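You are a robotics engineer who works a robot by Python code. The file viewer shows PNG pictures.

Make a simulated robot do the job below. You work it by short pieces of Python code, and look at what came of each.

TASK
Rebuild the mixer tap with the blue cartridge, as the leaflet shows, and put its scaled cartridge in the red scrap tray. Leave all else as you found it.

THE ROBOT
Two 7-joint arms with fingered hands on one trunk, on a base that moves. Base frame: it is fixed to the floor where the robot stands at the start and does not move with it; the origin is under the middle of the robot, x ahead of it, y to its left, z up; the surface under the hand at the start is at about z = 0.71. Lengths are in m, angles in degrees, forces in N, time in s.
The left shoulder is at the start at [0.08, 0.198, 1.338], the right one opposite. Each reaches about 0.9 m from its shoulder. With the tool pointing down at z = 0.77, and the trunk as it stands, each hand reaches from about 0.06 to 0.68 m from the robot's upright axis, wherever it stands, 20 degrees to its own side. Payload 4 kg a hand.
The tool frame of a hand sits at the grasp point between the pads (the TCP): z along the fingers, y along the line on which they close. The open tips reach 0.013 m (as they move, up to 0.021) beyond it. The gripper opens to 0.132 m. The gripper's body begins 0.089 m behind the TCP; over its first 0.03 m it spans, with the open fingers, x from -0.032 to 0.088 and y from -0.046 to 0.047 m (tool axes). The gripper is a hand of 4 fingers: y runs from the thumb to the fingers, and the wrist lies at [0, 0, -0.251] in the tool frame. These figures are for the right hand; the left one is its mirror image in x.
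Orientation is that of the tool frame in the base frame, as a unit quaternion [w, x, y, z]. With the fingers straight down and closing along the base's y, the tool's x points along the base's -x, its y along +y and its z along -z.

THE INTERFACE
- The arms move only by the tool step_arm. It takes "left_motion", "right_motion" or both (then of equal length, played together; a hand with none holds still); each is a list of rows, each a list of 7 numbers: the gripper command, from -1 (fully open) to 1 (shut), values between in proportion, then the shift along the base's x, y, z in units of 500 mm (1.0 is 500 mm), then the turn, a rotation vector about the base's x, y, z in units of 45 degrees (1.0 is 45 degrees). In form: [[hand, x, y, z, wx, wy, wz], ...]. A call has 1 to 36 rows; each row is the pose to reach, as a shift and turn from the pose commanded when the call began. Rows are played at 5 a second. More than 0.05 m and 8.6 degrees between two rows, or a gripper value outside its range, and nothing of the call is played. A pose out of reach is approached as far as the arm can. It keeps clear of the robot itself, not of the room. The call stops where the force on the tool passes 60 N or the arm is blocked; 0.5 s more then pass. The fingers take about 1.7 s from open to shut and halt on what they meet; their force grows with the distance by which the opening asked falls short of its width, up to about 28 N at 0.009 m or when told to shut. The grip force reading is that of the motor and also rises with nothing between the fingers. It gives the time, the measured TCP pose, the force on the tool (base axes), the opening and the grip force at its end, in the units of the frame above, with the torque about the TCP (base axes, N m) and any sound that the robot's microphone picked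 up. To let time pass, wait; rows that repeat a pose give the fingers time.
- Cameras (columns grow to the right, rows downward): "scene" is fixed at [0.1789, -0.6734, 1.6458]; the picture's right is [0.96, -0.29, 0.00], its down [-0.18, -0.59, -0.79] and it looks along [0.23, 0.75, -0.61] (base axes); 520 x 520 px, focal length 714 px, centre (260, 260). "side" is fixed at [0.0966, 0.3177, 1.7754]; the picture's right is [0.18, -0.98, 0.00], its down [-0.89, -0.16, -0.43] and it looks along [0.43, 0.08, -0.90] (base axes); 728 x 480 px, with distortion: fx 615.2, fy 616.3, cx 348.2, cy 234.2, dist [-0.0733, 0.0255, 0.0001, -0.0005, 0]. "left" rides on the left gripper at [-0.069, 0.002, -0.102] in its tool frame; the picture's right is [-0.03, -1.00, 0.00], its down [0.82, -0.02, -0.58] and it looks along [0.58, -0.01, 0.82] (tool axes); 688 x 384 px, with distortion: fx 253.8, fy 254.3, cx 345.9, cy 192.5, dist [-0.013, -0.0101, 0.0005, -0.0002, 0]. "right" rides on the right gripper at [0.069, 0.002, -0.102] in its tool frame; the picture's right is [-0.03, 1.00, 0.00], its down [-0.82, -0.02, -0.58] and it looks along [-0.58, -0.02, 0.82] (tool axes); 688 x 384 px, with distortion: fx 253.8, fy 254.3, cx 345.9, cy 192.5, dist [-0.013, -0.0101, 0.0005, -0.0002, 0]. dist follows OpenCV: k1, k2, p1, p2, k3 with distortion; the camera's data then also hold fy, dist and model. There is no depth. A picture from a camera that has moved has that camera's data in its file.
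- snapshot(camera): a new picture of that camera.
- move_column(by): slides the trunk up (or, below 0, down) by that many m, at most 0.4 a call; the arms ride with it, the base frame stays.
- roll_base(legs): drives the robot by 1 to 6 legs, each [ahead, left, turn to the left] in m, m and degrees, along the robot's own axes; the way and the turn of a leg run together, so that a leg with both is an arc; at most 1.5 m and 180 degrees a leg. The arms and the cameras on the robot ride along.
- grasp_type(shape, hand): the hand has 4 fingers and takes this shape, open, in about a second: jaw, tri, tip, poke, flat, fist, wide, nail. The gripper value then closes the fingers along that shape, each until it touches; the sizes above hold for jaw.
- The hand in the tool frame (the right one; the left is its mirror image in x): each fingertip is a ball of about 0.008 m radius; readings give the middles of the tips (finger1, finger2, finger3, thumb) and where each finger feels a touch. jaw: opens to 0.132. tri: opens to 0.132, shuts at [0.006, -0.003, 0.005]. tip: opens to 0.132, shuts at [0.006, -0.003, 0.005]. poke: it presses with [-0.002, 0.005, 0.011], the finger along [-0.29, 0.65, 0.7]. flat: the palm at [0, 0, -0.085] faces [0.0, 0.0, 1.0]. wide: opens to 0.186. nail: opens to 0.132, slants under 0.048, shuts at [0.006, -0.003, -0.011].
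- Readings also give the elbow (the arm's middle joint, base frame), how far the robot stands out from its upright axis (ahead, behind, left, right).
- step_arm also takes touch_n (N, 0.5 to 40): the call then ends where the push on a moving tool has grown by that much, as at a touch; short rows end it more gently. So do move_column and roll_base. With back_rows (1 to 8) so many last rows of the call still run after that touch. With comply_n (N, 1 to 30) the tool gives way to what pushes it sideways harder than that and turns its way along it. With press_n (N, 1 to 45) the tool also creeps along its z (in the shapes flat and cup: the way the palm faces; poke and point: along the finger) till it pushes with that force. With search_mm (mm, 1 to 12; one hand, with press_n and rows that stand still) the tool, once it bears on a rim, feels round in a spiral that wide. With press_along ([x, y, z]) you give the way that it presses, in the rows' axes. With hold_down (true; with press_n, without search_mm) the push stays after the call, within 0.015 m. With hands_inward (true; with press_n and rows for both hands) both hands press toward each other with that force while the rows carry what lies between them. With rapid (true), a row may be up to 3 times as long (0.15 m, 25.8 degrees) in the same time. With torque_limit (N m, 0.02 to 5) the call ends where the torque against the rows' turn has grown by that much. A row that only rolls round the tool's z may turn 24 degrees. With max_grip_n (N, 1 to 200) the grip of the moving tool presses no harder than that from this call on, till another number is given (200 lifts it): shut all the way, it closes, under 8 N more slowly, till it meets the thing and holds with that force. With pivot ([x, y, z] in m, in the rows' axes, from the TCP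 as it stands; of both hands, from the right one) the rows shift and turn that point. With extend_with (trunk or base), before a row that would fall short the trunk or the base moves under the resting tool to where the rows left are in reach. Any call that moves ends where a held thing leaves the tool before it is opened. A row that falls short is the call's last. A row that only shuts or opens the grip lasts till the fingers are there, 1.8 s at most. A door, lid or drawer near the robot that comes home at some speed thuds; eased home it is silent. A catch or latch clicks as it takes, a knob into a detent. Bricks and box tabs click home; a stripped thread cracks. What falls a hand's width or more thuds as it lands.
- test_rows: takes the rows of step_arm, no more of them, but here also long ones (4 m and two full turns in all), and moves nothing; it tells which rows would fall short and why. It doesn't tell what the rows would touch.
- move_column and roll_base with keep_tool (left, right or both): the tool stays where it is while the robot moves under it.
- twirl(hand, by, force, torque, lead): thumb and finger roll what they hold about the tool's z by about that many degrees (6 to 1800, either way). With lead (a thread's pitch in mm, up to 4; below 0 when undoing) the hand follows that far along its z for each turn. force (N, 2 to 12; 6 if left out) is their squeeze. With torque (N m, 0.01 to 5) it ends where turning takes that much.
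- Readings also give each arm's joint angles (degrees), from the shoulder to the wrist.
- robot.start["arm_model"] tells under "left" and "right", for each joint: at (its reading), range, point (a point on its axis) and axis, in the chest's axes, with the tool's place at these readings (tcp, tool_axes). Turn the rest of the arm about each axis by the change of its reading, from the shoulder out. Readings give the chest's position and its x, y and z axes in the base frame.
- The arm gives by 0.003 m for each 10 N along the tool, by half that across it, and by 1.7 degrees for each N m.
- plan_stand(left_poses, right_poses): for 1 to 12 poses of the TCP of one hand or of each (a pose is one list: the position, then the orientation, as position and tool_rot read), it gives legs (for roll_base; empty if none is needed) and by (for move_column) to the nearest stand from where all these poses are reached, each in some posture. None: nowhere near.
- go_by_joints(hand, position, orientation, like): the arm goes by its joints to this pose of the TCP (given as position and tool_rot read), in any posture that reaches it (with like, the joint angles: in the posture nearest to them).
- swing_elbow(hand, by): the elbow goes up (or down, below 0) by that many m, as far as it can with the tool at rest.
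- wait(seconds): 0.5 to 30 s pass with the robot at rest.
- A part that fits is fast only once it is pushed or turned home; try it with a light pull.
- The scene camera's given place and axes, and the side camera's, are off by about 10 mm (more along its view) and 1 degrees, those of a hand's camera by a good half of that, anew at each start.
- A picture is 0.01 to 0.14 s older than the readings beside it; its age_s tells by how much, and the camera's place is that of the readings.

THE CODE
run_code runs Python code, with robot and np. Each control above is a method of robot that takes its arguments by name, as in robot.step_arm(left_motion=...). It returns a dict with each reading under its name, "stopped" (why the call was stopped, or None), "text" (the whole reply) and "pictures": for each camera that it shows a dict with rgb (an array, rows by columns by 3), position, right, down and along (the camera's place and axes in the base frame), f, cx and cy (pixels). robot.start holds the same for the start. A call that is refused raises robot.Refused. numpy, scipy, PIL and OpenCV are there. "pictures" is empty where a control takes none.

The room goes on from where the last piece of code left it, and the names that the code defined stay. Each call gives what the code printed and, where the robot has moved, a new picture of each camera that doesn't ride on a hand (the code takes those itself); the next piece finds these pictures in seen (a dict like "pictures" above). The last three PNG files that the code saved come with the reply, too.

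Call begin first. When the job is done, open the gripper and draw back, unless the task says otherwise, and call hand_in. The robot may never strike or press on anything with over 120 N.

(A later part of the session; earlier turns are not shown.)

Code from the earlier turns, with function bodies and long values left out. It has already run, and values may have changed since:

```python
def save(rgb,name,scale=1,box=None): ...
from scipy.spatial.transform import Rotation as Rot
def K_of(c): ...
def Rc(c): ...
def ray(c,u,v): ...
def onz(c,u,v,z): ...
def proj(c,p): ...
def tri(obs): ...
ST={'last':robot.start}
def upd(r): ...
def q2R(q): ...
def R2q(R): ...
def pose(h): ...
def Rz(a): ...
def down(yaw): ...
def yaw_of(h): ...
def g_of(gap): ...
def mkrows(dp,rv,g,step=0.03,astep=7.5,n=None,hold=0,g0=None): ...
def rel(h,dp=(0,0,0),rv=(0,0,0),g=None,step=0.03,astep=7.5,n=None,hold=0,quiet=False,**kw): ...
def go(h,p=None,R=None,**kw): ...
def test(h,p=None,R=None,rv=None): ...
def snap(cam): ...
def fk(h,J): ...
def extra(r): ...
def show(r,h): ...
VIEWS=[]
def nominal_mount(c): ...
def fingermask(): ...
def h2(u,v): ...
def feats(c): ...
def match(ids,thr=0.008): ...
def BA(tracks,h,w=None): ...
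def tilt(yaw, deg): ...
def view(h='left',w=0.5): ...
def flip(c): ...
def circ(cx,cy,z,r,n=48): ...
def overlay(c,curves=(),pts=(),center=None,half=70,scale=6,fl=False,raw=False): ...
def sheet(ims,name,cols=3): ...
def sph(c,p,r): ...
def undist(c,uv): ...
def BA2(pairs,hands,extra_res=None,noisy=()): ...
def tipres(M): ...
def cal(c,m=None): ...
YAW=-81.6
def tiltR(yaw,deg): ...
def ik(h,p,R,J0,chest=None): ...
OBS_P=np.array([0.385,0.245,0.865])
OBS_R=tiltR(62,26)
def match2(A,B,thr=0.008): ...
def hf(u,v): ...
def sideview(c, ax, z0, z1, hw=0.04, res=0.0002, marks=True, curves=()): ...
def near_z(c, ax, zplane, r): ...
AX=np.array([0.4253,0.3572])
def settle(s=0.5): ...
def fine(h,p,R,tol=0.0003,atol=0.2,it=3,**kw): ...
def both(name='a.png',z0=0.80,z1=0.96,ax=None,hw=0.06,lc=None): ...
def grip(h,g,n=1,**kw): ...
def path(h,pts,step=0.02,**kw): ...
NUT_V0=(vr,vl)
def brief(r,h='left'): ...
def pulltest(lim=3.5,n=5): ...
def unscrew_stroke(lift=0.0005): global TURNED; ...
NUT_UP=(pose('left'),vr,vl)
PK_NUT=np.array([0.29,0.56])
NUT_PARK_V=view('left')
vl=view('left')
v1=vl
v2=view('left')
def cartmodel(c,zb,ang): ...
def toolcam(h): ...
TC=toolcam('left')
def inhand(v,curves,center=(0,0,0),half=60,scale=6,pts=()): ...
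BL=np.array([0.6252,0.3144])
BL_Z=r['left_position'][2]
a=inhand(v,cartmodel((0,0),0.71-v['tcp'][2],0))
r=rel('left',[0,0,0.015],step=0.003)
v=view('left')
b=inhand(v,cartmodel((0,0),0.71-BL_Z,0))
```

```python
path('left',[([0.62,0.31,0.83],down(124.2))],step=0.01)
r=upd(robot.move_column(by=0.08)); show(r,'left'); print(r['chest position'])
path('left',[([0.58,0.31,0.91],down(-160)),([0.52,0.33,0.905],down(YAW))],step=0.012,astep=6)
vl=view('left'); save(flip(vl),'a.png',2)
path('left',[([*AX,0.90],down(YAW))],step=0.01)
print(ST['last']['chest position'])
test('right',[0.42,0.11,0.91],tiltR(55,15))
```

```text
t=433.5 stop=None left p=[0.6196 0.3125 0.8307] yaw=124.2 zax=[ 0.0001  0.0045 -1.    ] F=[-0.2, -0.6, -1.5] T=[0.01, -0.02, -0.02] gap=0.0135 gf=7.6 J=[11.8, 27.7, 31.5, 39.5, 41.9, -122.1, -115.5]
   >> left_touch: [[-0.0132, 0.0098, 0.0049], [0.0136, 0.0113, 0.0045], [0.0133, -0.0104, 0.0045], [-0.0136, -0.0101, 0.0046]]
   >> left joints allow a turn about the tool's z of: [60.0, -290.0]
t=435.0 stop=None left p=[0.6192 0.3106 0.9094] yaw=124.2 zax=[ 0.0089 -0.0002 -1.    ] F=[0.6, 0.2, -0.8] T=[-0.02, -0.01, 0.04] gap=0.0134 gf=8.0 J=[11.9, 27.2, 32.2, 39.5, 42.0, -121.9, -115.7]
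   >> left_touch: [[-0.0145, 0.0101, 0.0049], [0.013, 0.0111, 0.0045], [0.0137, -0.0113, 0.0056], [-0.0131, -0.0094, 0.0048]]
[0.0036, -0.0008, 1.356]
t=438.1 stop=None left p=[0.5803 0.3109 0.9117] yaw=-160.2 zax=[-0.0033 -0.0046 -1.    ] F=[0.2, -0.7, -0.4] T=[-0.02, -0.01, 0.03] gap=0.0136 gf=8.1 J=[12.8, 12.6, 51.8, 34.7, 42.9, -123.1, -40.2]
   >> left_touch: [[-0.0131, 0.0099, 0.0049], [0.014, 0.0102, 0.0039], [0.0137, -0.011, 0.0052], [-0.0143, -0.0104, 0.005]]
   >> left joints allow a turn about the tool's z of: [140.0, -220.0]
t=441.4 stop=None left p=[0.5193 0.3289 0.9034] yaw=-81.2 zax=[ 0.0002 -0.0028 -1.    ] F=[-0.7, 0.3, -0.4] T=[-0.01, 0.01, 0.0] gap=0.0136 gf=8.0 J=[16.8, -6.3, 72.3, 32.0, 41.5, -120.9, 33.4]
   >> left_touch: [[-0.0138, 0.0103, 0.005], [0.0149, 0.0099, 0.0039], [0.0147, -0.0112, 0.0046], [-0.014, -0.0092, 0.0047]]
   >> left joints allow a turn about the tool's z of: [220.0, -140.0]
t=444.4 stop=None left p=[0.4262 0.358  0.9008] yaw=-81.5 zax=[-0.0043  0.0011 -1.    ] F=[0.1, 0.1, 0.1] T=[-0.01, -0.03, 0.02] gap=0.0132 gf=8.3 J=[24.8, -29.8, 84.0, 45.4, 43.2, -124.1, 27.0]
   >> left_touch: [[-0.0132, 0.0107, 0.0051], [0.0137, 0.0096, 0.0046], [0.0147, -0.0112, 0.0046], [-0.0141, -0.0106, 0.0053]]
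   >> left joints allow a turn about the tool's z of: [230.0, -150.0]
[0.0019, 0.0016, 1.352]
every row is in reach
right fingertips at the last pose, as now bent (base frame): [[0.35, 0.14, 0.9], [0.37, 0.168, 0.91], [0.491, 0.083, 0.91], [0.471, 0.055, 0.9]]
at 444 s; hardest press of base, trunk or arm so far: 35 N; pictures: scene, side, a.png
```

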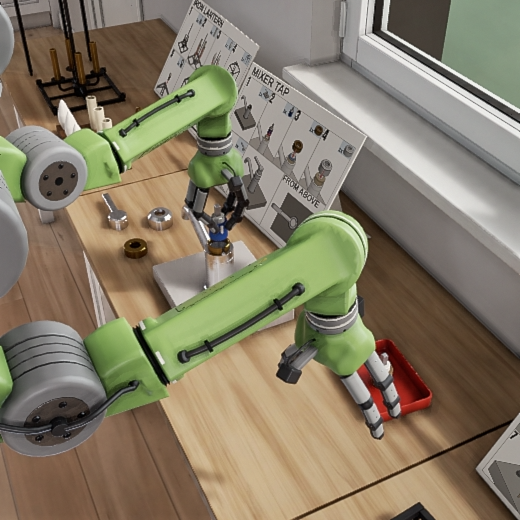

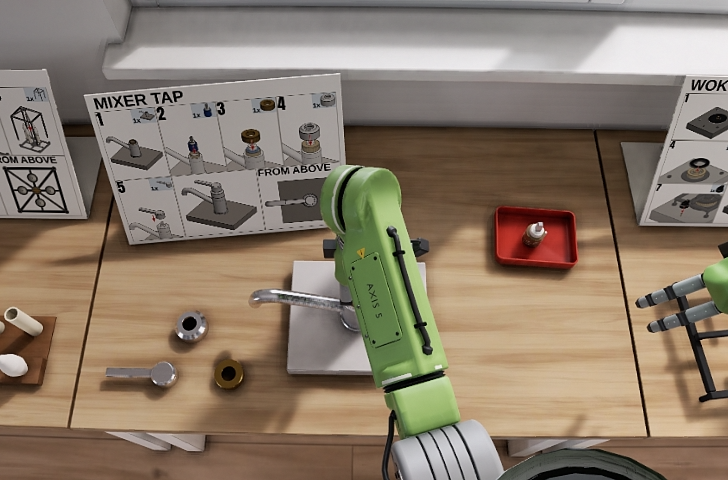

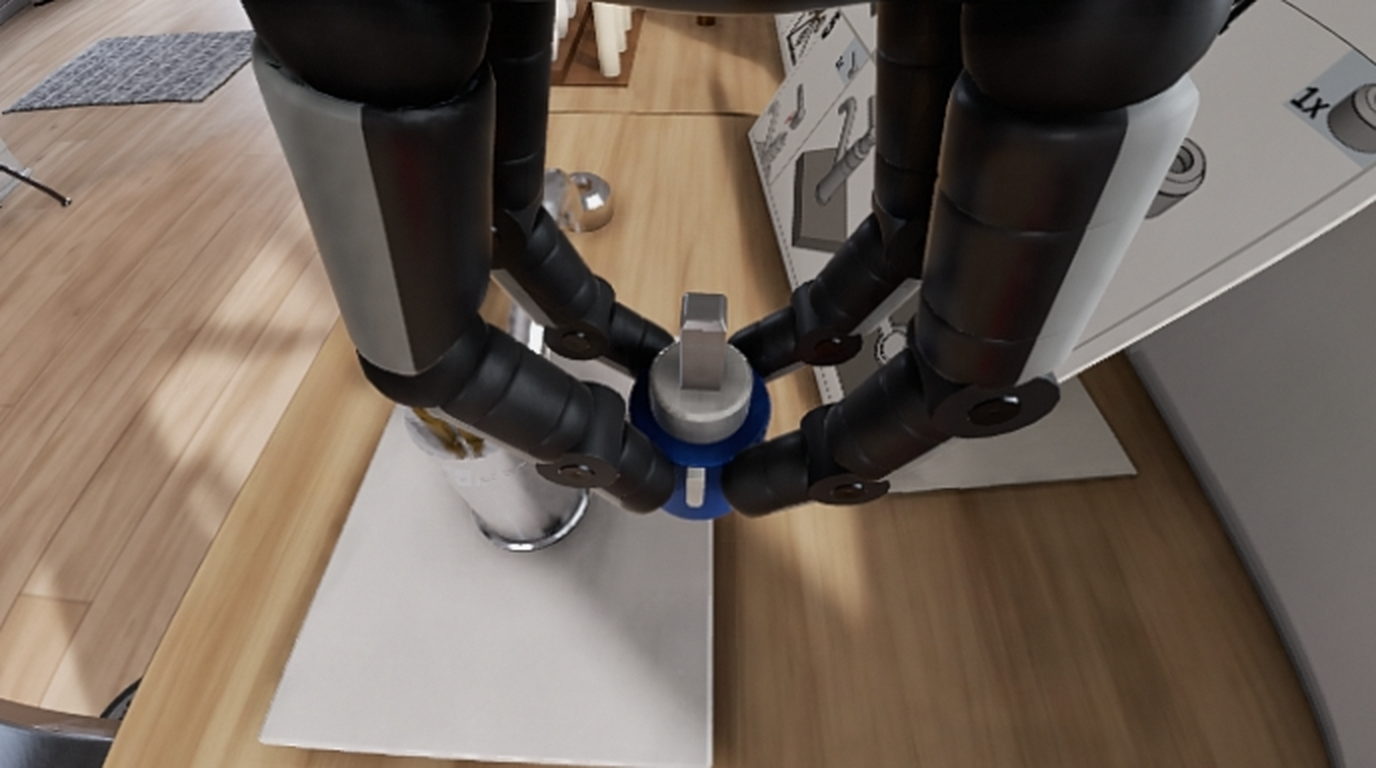

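```python
path('right',[([0.42,0.11,0.91],tiltR(55,15)),(OBS_P,OBS_R)])
r=settle()
path('left',[([*AX,0.8915],down(YAW))],step=0.003,touch_n=3)
def neckmodel(dz):
    cv=[circ(0,0,0.852+dz,0.0205),circ(0,0,0.8385+dz,0.027),circ(0,0,0.742+dz,0.031)]
    cv.append(np.array([[0.0205,s,z+dz] for s in (-0.0028,0.0028) for z in np.linspace(0.839,0.852,6)]))
    return cv
def check(name='a.png',curves=None,z0=0.81,z1=0.92,half=60,center=(0.01,0,-0.03)):
    vr=view('right'); vl=view('left',0)
    a=sideview(vr,AX,z0,z1,hw=0.045,res=0.00015)
    b=inhand(vl,(curves or [])+neckmodel(-vl['tcp'][2]),center=center,half=half,scale=6)
    sheet([a,b],name); print('tcp',vl['tcp'],'yaw',yaw_of('left'),'F',ST['last']['left_mean force']); return vr,vl
vr,vl=check()
```

```text
t=447.3 stop=None right p=[0.4199 0.1112 0.9095] yaw=55.1 zax=[ 0.1497  0.2102 -0.9661] F=[-0.2, -0.1, 0.4] T=[-0.03, -0.01, 0.02] gap=0.1319 gf=0.0 J=[-40.3, -22.4, 73.8, 53.0, 148.3, 109.4, 40.4]
   >> left_touch: [[-0.0142, 0.0093, 0.0058], [0.0134, 0.0114, 0.0038], [0.0139, -0.011, 0.0054], [-0.0144, -0.0102, 0.0051]]
   >> right joints allow a turn about the tool's z of: [130.0, -210.0]
t=449.5 stop=None right p=[0.384  0.2433 0.8647] yaw=61.8 zax=[ 0.1994  0.3849 -0.9012] F=[-0.9, -0.3, -0.7] T=[-0.03, -0.01, -0.03] gap=0.1319 gf=0.2 J=[-53.6, -9.6, 56.1, 50.8, 159.4, 85.2, 56.7]
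   >> left_touch: [[-0.0139, 0.0101, 0.0053], [0.0138, 0.011, 0.0052], [0.0137, -0.0112, 0.0048], [-0.0142, -0.0102, 0.0046]]
   >> right joints allow a turn about the tool's z of: [110.0, -230.0]
t=451.3 stop=None left p=[0.4245 0.3567 0.8916] yaw=-81.4 zax=[ 0.0039  0.0045 -1.    ] F=[0.6, 0.1, -0.7] T=[0.01, -0.03, 0.0] gap=0.0137 gf=5.4 J=[24.6, -31.0, 84.1, 46.9, 43.0, -123.8, 27.0]
   >> left_touch: [[-0.0147, 0.0092, 0.0046], [0.0145, 0.0113, 0.0058], [0.0135, -0.011, 0.005], [-0.0139, -0.0107, 0.0051]]
   >> left joints allow a turn about the tool's z of: [230.0, -150.0]
tcp [0.4245 0.3568 0.8916] yaw -81.40227111903495 F [0.36, 0.08, -0.41]
at 452 s; hardest press of base, trunk or arm so far: 35 N; pictures: scene, side, a.png
```

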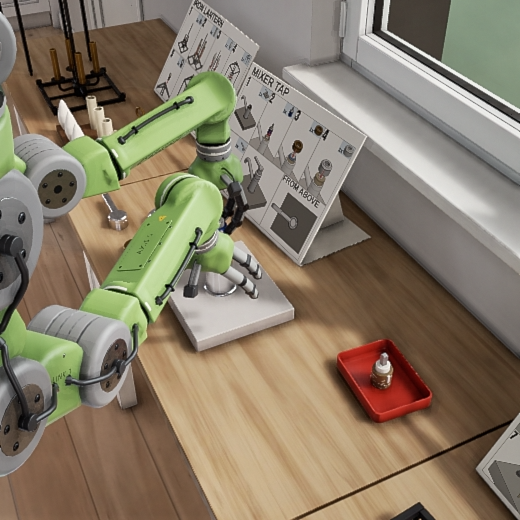

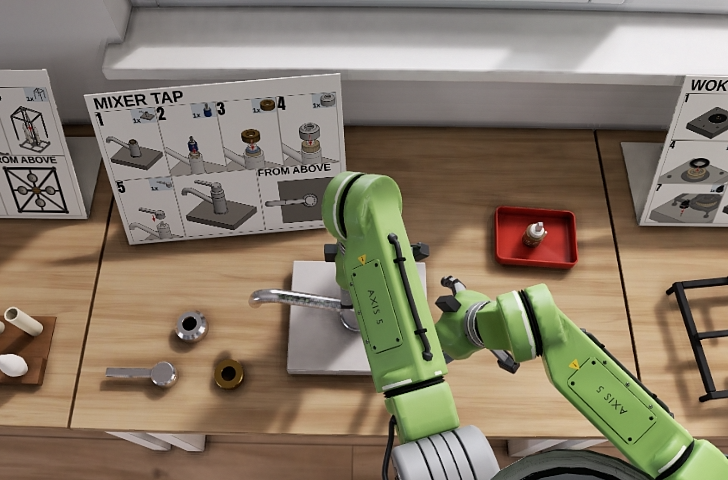

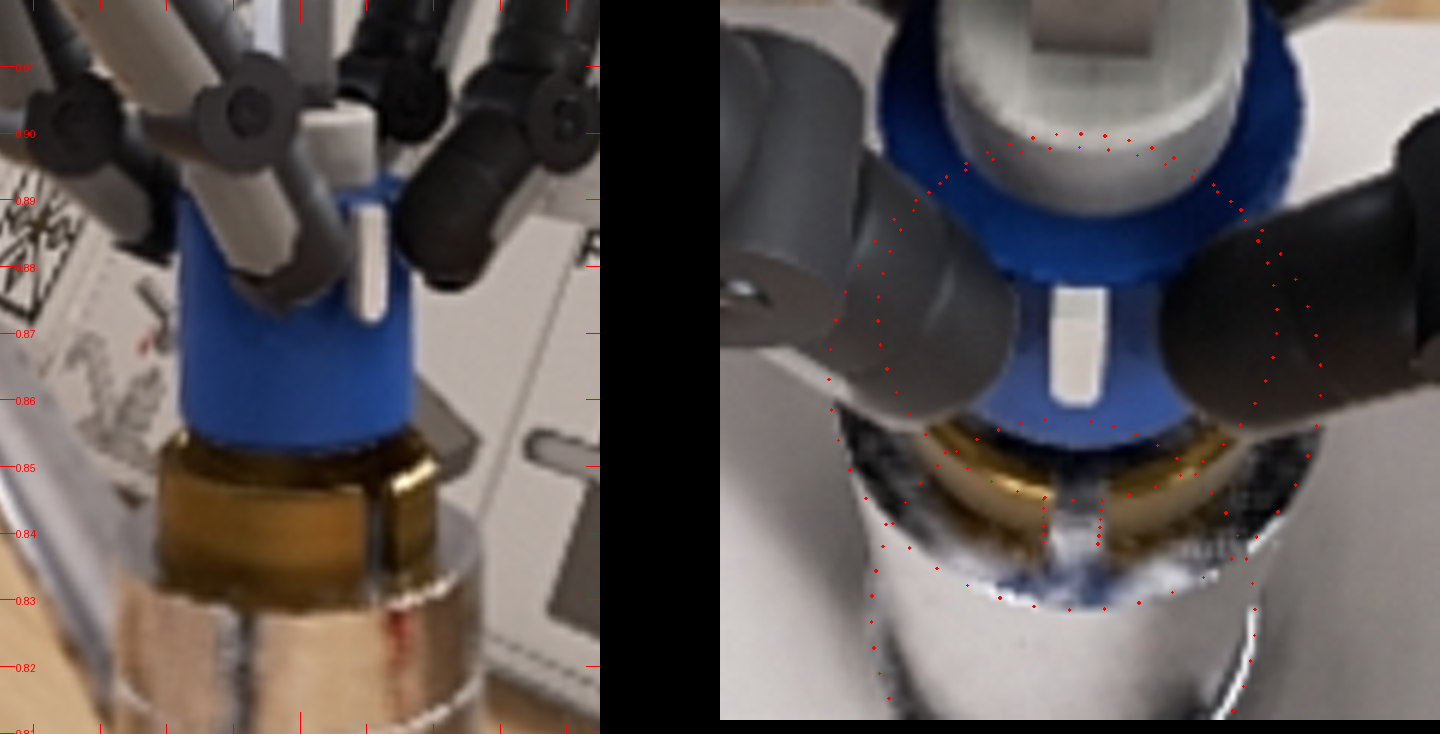

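```python
r=rel('left',[0.0004,0.0001,-0.001],n=1,hold=1,quiet=True)
r=rel('left',[0,0,-0.014],step=0.001,touch_n=3,quiet=True); brief(r)
vr,vl=check()
```

```text
yaw=-81.4 p=[0.4251 0.3583 0.8763] F=[-1.0, 0.3, -0.2] T=[0.0, 0.01, 0.01] gap=0.0137 gf=5.4 J2=-30.2 J7=25.4 
tcp [0.4251 0.3564 0.8762] yaw -81.40199964108379 F [-0.05, -0.03, -0.74]
at 457 s; hardest press of base, trunk or arm so far: 35 N; pictures: scene, side, a.png
```

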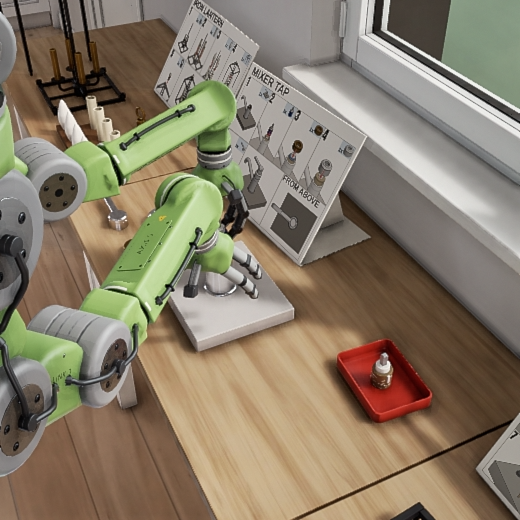

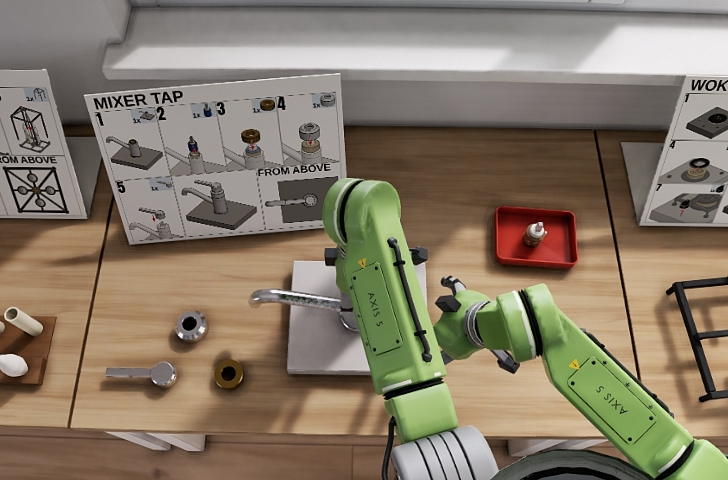

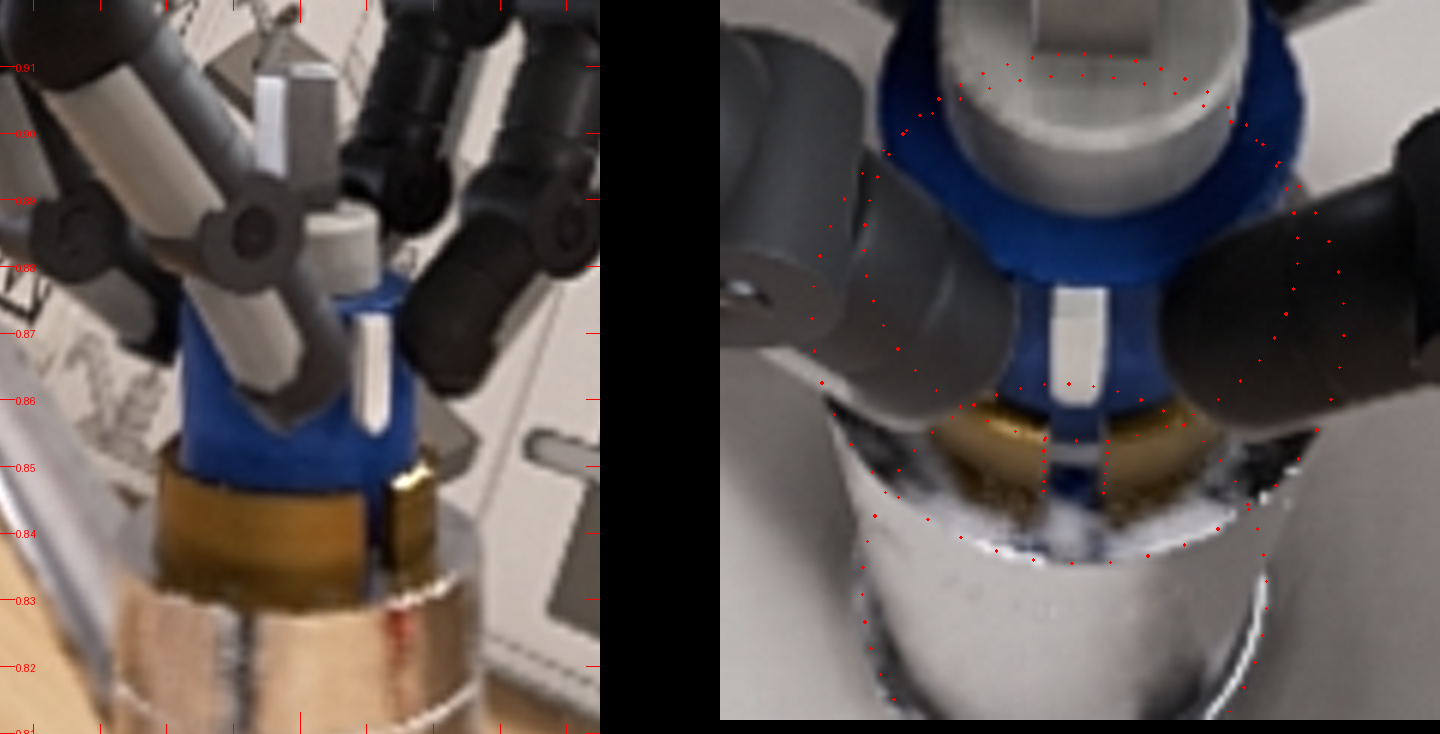

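```python
r=rel('left',[0,0,-0.016],step=0.001,touch_n=3,quiet=True); brief(r); print(r.get('left_touch'))
vr,vl=check()
```

```text
yaw=-81.4 p=[0.4256 0.3582 0.8652] F=[-1.2, -0.7, 1.0] T=[-0.08, 0.0, 0.01] gap=0.014 gf=6.1 J2=-29.3 J7=24.3 stopped in row 12 (left hand): the force on the tool changed by as much as was asked; the commanded pose now lies on the row's line, as far along as the tool got
[[-0.0144, 0.0094, 0.0063], [0.014, 0.0103, 0.0051], [0.0144, -0.011, 0.0041], [-0.0138, -0.0113, 0.0067]]
tcp [0.4256 0.3582 0.8652] yaw -81.40199964108379 F [-0.2, -0.04, 1.9]
at 460 s; hardest press of base, trunk or arm so far: 35 N; pictures: scene, side, a.png
```

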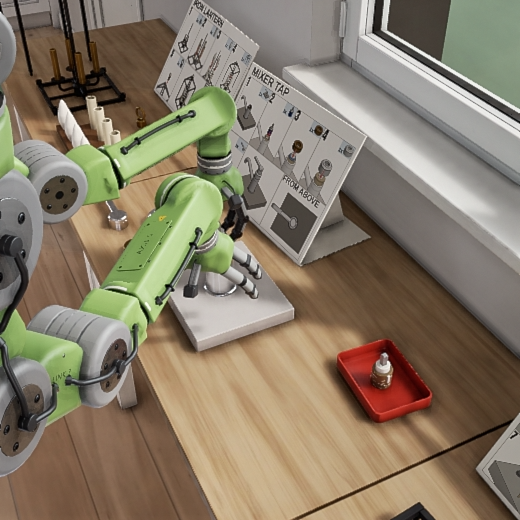

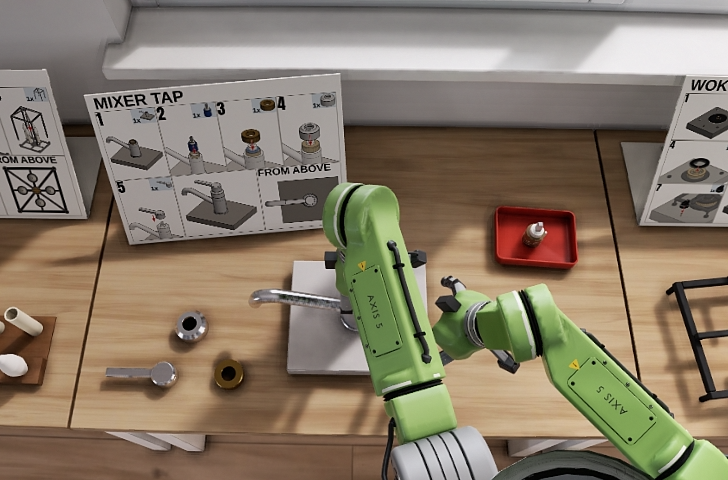

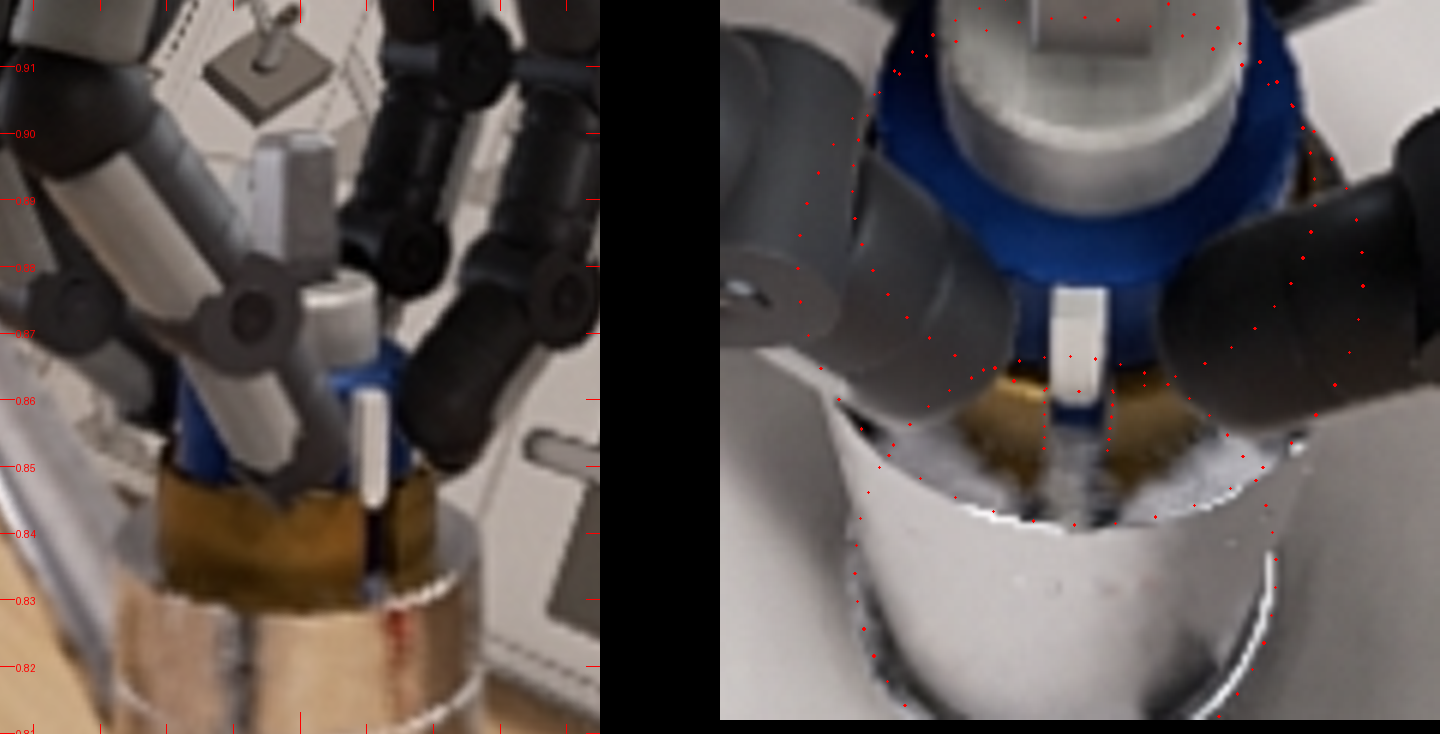

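```python
r=grip('left',g_of(0.019),2)
r=grip('left',g_of(0.05),2)
vr,vl=check(curves=cartmodel((0,0),0.821-pose('left')[0][2],0),center=(0,0,-0.01),half=60)
sheet([sideview(v,AX,0.81,0.92,hw=0.045,res=0.00015) for v in (NUT_UP[1],vr)],'b.png')
```

```text
t=461.0 stop=None left p=[0.4256 0.3582 0.8649] yaw=-81.4 zax=[ 0.0039  0.0045 -1.    ] F=[-0.2, 0.0, -0.1] T=[0.0, -0.06, -0.01] gap=0.0183 gf=0.2 J=[24.7, -29.3, 79.8, 46.6, 40.2, -119.1, 24.2]
   >> left_touch: [[-0.0132, 0.0114, 0.0101], [0.0128, 0.0115, 0.0052], [0.0139, -0.0127, 0.0052], [-0.0129, -0.0116, 0.0052]]
   >> left joints allow a turn about the tool's z of: [210.0, -150.0]
   tips [[-0.0177, 0.0144, 0.0033], [0.0183, 0.0166, 0.0048], [0.0186, -0.0175, 0.0051], [-0.0186, -0.0162, 0.0045]]
t=462.0 stop=None left p=[0.4257 0.3582 0.8648] yaw=-81.4 zax=[ 0.0067  0.0048 -1.    ] F=[-0.2, 0.4, 0.6] T=[-0.03, 0.05, 0.0] gap=0.0512 gf=0.0 J=[24.7, -29.4, 79.7, 46.6, 40.2, -119.1, 24.2]
   >> left joints allow a turn about the tool's z of: [210.0, -150.0]
   tips [[-0.0174, 0.0335, 0.0058], [0.0178, 0.0335, 0.0051], [0.0182, -0.0331, 0.0049], [-0.0175, -0.0327, 0.0048]]
tcp [0.4257 0.3582 0.8648] yaw -81.40227111903495 F [-0.36, 0.27, -0.15]
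at 463 s; hardest press of base, trunk or arm so far: 35 N; pictures: scene, side, a.png, b.png
```

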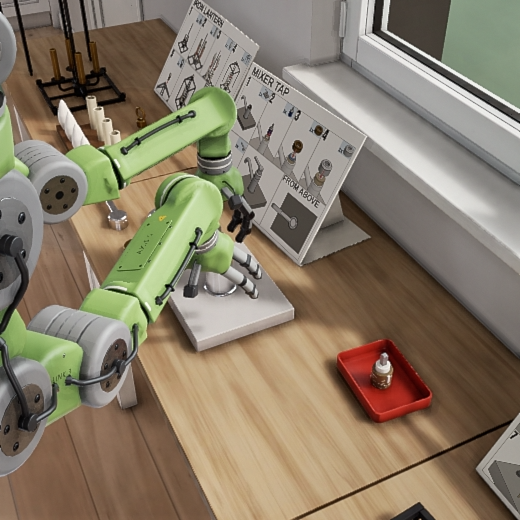

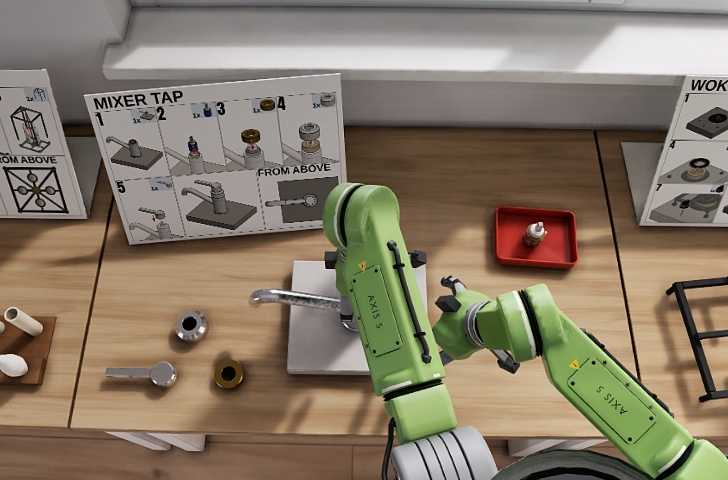

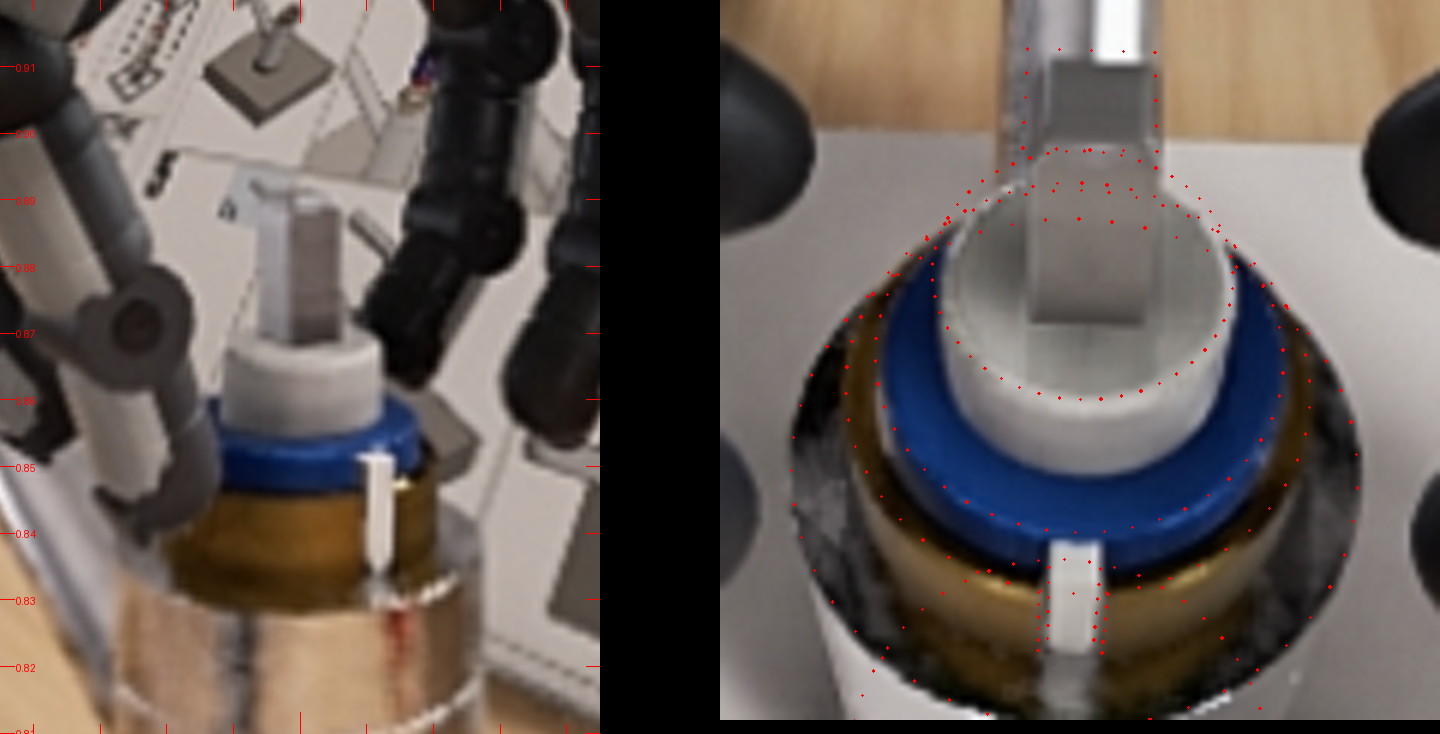

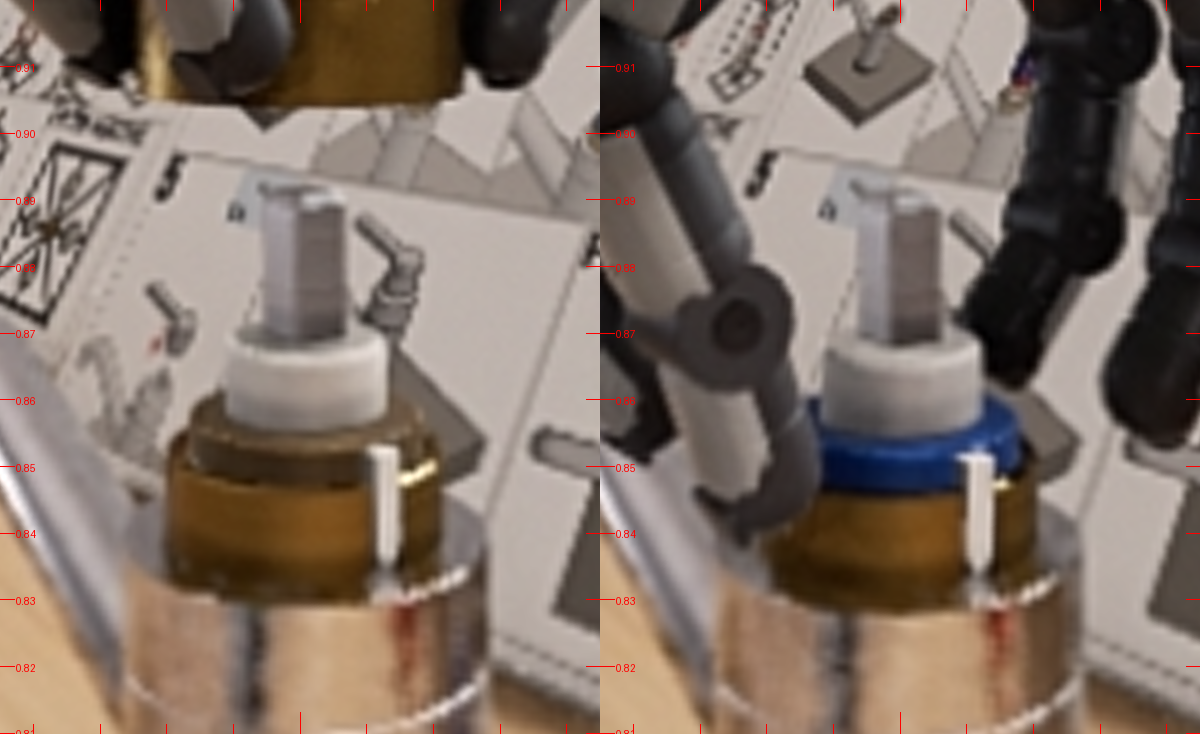

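```python
path('left',[([*AX,0.915],down(YAW))],step=0.01,g=g_of(0.06))
path('left',[([0.39,0.49,0.915],down(-115)),([*PK_NUT,0.88],down(-150))])
NP=np.array([0.2894,0.5604])
path('left',[([*NP,0.76],down(-150))],step=0.015)
r=settle()
path('left',[([*NP,0.7255],down(-150))],step=0.005,touch_n=4,hold=1)
v=view('left'); print(v['tcp'])
def nutmodel(zb): return [circ(0,0,zb+0.0195,0.0243),circ(0,0,zb+0.0195,0.0125),circ(0,0,zb,0.0243)]
sheet([inhand(v,nutmodel(0.71-v['tcp'][2]),half=80,scale=4),inhand(NUT_PARK_V,nutmodel(0.71-0.725),half=80,scale=4)],'a.png')
```

```text
t=464.2 stop=None left p=[0.4245 0.3563 0.9167] yaw=-82.1 zax=[ 0.0017 -0.0041 -1.    ] F=[-0.1, -0.2, 0.3] T=[0.0, 0.0, 0.0] gap=0.0599 gf=0.1 J=[24.8, -31.1, 86.9, 47.7, 47.2, -130.0, 30.2]
   >> left joints allow a turn about the tool's z of: [230.0, -140.0]
t=466.1 stop=None left p=[0.3895 0.4909 0.9143] yaw=-114.9 zax=[-0.0005  0.0044 -1.    ] F=[0.2, 0.2, 0.5] T=[0.0, -0.01, -0.03] gap=0.0599 gf=0.0 J=[43.3, -14.9, 74.3, 46.5, 49.4, -133.8, -18.7]
   >> left joints allow a turn about the tool's z of: [170.0, -200.0]
t=468.4 stop=None left p=[0.2912 0.5587 0.8806] yaw=-149.9 zax=[ 0.0025 -0.0014 -1.    ] F=[-0.2, 0.6, 0.0] T=[-0.04, 0.01, 0.01] gap=0.0599 gf=0.0 J=[59.7, -13.4, 62.3, 56.2, 48.9, -132.8, -70.8]
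   >> left joints allow a turn about the tool's z of: [110.0, -250.0]
t=470.5 stop=None left p=[0.2896 0.5597 0.7597] yaw=-149.9 zax=[ 0.0005 -0.0019 -1.    ] F=[0.1, 0.3, 0.7] T=[-0.01, -0.01, -0.01] gap=0.0599 gf=0.1 J=[59.9, -5.7, 42.2, 52.4, 34.6, -107.9, -85.4]
   >> left joints allow a turn about the tool's z of: [90.0, -260.0]
t=472.8 stop=None left p=[0.2904 0.5599 0.7245] yaw=-150.0 zax=[-0.0063  0.0004 -1.    ] F=[0.5, 0.1, -0.4] T=[0.01, -0.01, 0.01] gap=0.0599 gf=0.1 J=[59.8, -1.9, 36.3, 48.9, 30.6, -100.4, -88.7]
   >> left joints allow a turn about the tool's z of: [80.0, -260.0]
[0.2903 0.5596 0.7246]
at 473 s; hardest press of base, trunk or arm so far: 35 N; pictures: scene, side, a.png
```

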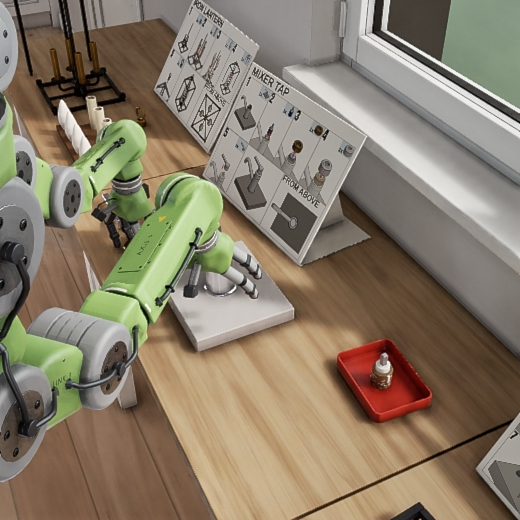

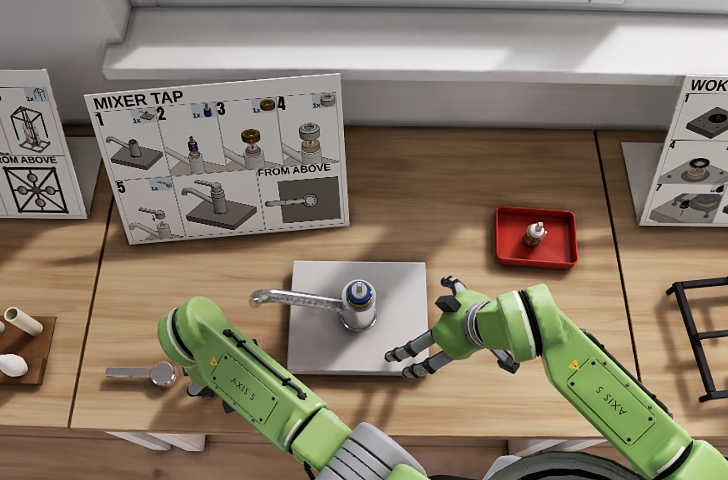

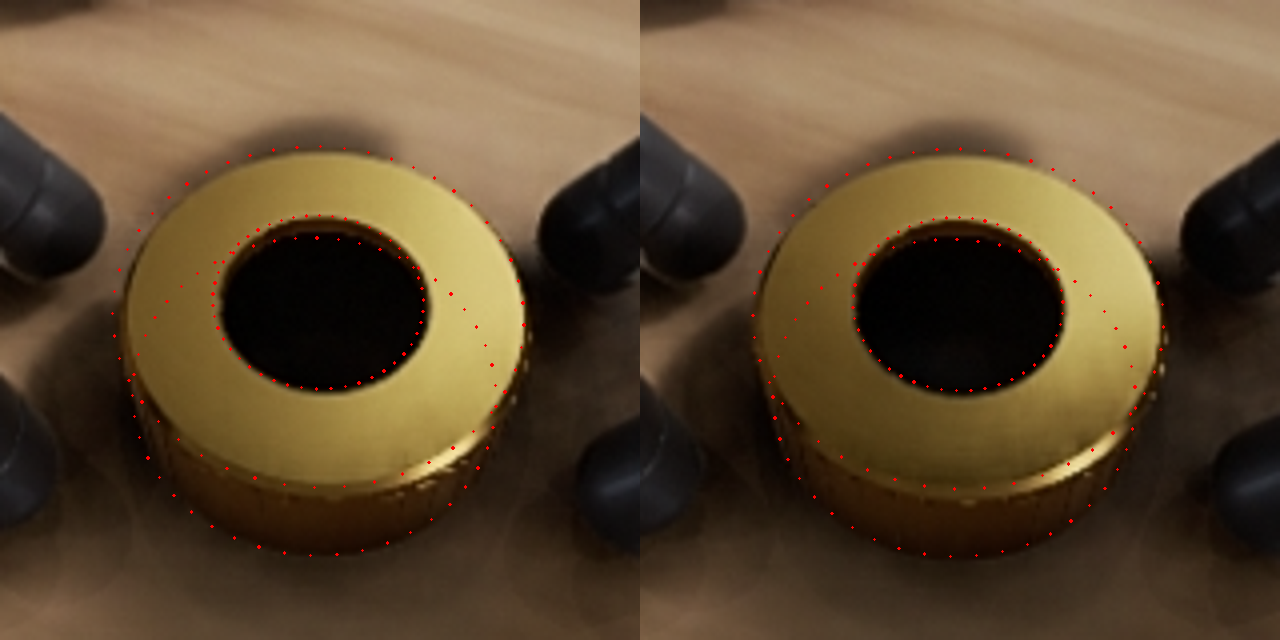

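```python
def imgshift(right=0,toward=0,dz=0,**kw):
    y=np.radians(yaw_of('left')); d=right*np.array([-np.sin(y),np.cos(y),0])+toward*np.array([np.cos(y),np.sin(y),0])+[0,0,dz]
    r=rel('left',d,n=1,hold=2,quiet=True,**kw); brief(r); return r
imgshift(0.0006,0,0.0003)
r=grip('left',g_of(0.044),2)
r=grip('left',1.0,5,max_grip_n=12)
r=settle(); brief(r); print(r.get('left_touch')); NUT_DZ=0.71-r['left_position'][2]
path('left',[([*NP,0.76],down(-150))],step=0.006)
path('left',[([*NP,0.89],down(-150)),([0.39,0.49,0.915],down(-115)),([*AX,0.915],down(YAW))],step=0.015)
r=settle()
path('left',[([*AX,0.889],down(YAW))],step=0.003,touch_n=3)
vr,vl=check(curves=nutmodel(NUT_DZ),half=75,center=(0.005,0,-0.02))
```

```text
yaw=-150.0 p=[0.2903 0.5596 0.7247] F=[0.07, -0.03, -0.05] T=[0.0, -0.03, 0.0] gap=0.0599 gf=0.2 J2=-2.0 J7=-88.7 
t=475.5 stop=None left p=[0.2908 0.5595 0.7247] yaw=-150.0 zax=[-0.0063  0.0004 -1.    ] F=[-0.1, 0.4, 0.0] T=[0.02, 0.03, 0.01] gap=0.0439 gf=0.1 J=[59.7, -1.9, 36.3, 48.9, 30.6, -100.4, -88.6]
   >> left joints allow a turn about the tool's z of: [80.0, -260.0]
   tips [[-0.0184, 0.0301, 0.0045], [0.0177, 0.0292, 0.005], [0.0181, -0.0296, 0.005], [-0.0182, -0.0308, 0.0041]]
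t=477.3 stop=None left p=[0.2908 0.5595 0.7245] yaw=-150.0 zax=[-0.0063  0.0004 -1.    ] F=[0.1, 0.8, -1.0] T=[0.02, -0.03, -0.04] gap=0.0315 gf=8.5 J=[59.7, -1.9, 36.3, 48.9, 30.6, -100.4, -88.7]
   >> left_touch: [[-0.016, 0.0185, 0.0056], [0.0147, 0.0187, 0.0048], [0.0164, -0.0193, 0.0051], [-0.016, -0.0182, 0.0047]]
   >> left joints allow a turn about the tool's z of: [80.0, -260.0]
   tips [[-0.018, 0.024, 0.005], [0.0174, 0.0238, 0.0046], [0.0185, -0.0231, 0.005], [-0.0186, -0.0232, 0.0053]]
yaw=-150.0 p=[0.2908 0.5595 0.7245] F=[0.64, -0.31, -0.12] T=[-0.02, 0.01, 0.0] gap=0.0315 gf=8.5 J2=-1.9 J7=-88.7 
[[-0.0166, 0.0188, 0.0045], [0.015, 0.0186, 0.005], [0.0153, -0.0185, 0.0045], [-0.0158, -0.0179, 0.0044]]
t=479.4 stop=None left p=[0.2877 0.5606 0.7613] yaw=-150.5 zax=[ 0.0005 -0.0019 -1.    ] F=[0.4, 0.0, -0.3] T=[0.01, 0.01, 0.0] gap=0.032 gf=11.8 J=[60.3, -5.7, 42.5, 52.2, 34.6, -108.0, -86.1]
   >> left_touch: [[-0.016, 0.0192, 0.004], [0.015, 0.0191, 0.0043], [0.0161, -0.0184, 0.0048], [-0.0156, -0.0192, 0.0051]]
   >> left joints allow a turn about the tool's z of: [90.0, -260.0]
t=481.7 stop=None left p=[0.2896 0.5614 0.8902] yaw=-149.9 zax=[ 0.0005 -0.0019 -1.    ] F=[-0.3, 0.4, -1.0] T=[0.04, -0.01, 0.01] gap=0.032 gf=12.8 J=[60.0, -13.7, 65.0, 54.4, 49.6, -133.8, -70.4]
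   >> left_touch: [[-0.015, 0.0192, 0.0051], [0.0148, 0.0191, 0.005], [0.0157, -0.0182, 0.0037], [-0.0161, -0.018, 0.0059]]
   >> left joints allow a turn about the tool's z of: [120.0, -250.0]
t=484.1 stop=None left p=[0.3913 0.4897 0.9145] yaw=-115.0 zax=[ 0.0002  0.0072 -1.    ] F=[-0.2, -1.1, -1.6] T=[0.02, -0.01, -0.01] gap=0.0318 gf=11.8 J=[43.0, -15.6, 76.7, 43.8, 48.1, -132.0, -19.8]
   >> left_touch: [[-0.0162, 0.0191, 0.0055], [0.0146, 0.0189, 0.0041], [0.016, -0.0193, 0.005], [-0.0154, -0.0181, 0.0052]]
   >> left joints allow a turn about the tool's z of: [170.0, -200.0]
t=486.6 stop=None left p=[0.4253 0.3566 0.9154] yaw=-81.7 zax=[-0.0065 -0.0076 -0.9999] F=[0.4, 0.4, -1.2] T=[0.0, -0.01, -0.03] gap=0.0318 gf=11.9 J=[24.9, -32.4, 92.1, 42.2, 46.1, -128.1, 29.2]
   >> left_touch: [[-0.0159, 0.0194, 0.0052], [0.0149, 0.0193, 0.0036], [0.0161, -0.0185, 0.0042], [-0.0162, -0.0183, 0.0053]]
   >> left joints allow a turn about the tool's z of: [230.0, -140.0]
t=489.6 stop=None left p=[0.4249 0.3579 0.8888] yaw=-81.6 zax=[ 0.0004 -0.0056 -1.    ] F=[-0.4, -0.1, -0.5] T=[0.0, -0.01, 0.01] gap=0.0317 gf=11.5 J=[25.0, -31.8, 87.7, 43.3, 43.1, -123.1, 26.0]
   >> left_touch: [[-0.0155, 0.0187, 0.0054], [0.0149, 0.0189, 0.0046], [0.016, -0.0187, 0.0053], [-0.0148, -0.0174, 0.0054]]
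   >> left joints allow a turn about the tool's z of: [230.0, -150.0]
tcp [0.4248 0.3579 0.8888] yaw -81.64968711024453 F [0.07, 0.12, -0.99]
at 490 s; hardest press of base, trunk or arm so far: 35 N; pictures: scene, side, a.png
```

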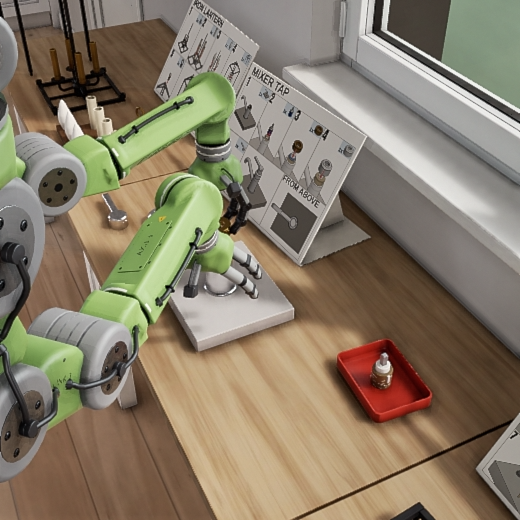

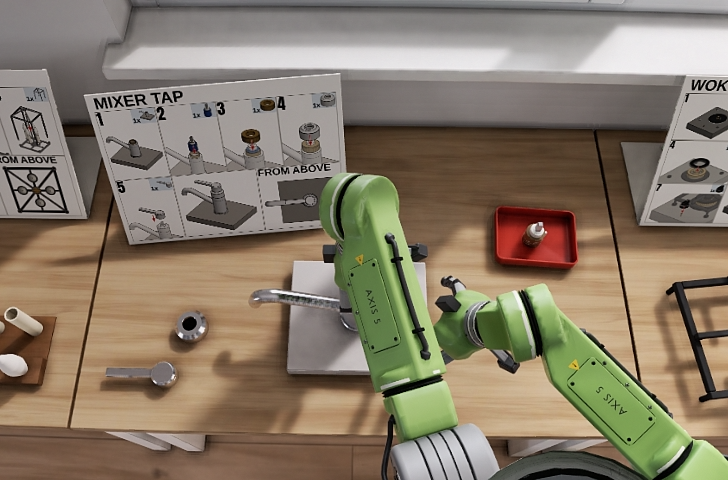

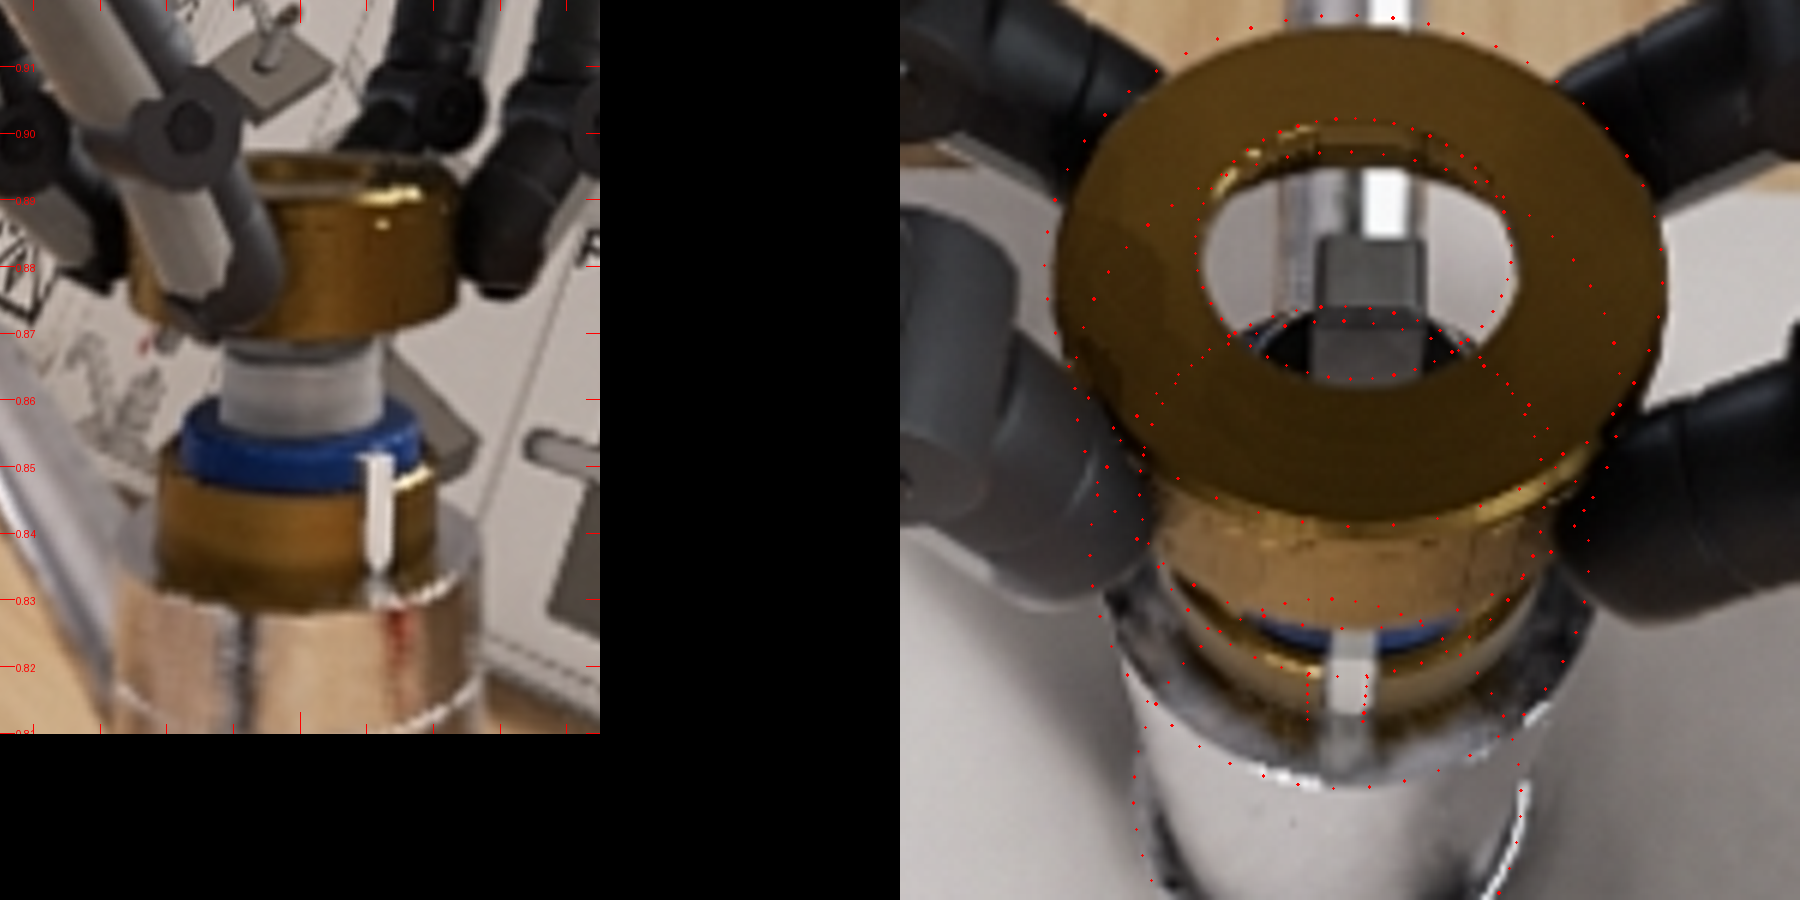

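```python
imgshift(0.0008,0,-0.002)
r=rel('left',[0,0,-0.030],step=0.001,touch_n=3,quiet=True); brief(r); print(r.get('left_touch'))
vr,vl=check(curves=nutmodel(NUT_DZ),half=75,center=(0.005,0,-0.01))
```

```text
yaw=-81.6 p=[0.4257 0.3568 0.886 ] F=[-0.11, 0.1, -0.8] T=[0.0, 0.03, 0.01] gap=0.0317 gf=11.5 J2=-31.4 J7=25.8 
yaw=-81.6 p=[0.4249 0.3584 0.8608] F=[-3.3, -0.3, -0.4] T=[-0.01, 0.06, 0.03] gap=0.0321 gf=11.7 J2=-29.9 J7=23.2 stopped in row 28 (left hand): the force on the tool changed by as much as was asked; the commanded pose now lies on the row's line, as far along as the tool got
[[-0.0162, 0.017, 0.0055], [0.0151, 0.0189, 0.0037], [0.0159, -0.0185, 0.0047], [-0.015, -0.0192, 0.0046]]
tcp [0.4249 0.3584 0.8609] yaw -81.64993707574031 F [-2.46, 0.09, 0.26]
at 498 s; hardest press of base, trunk or arm so far: 35 N; pictures: scene, side, a.png
```

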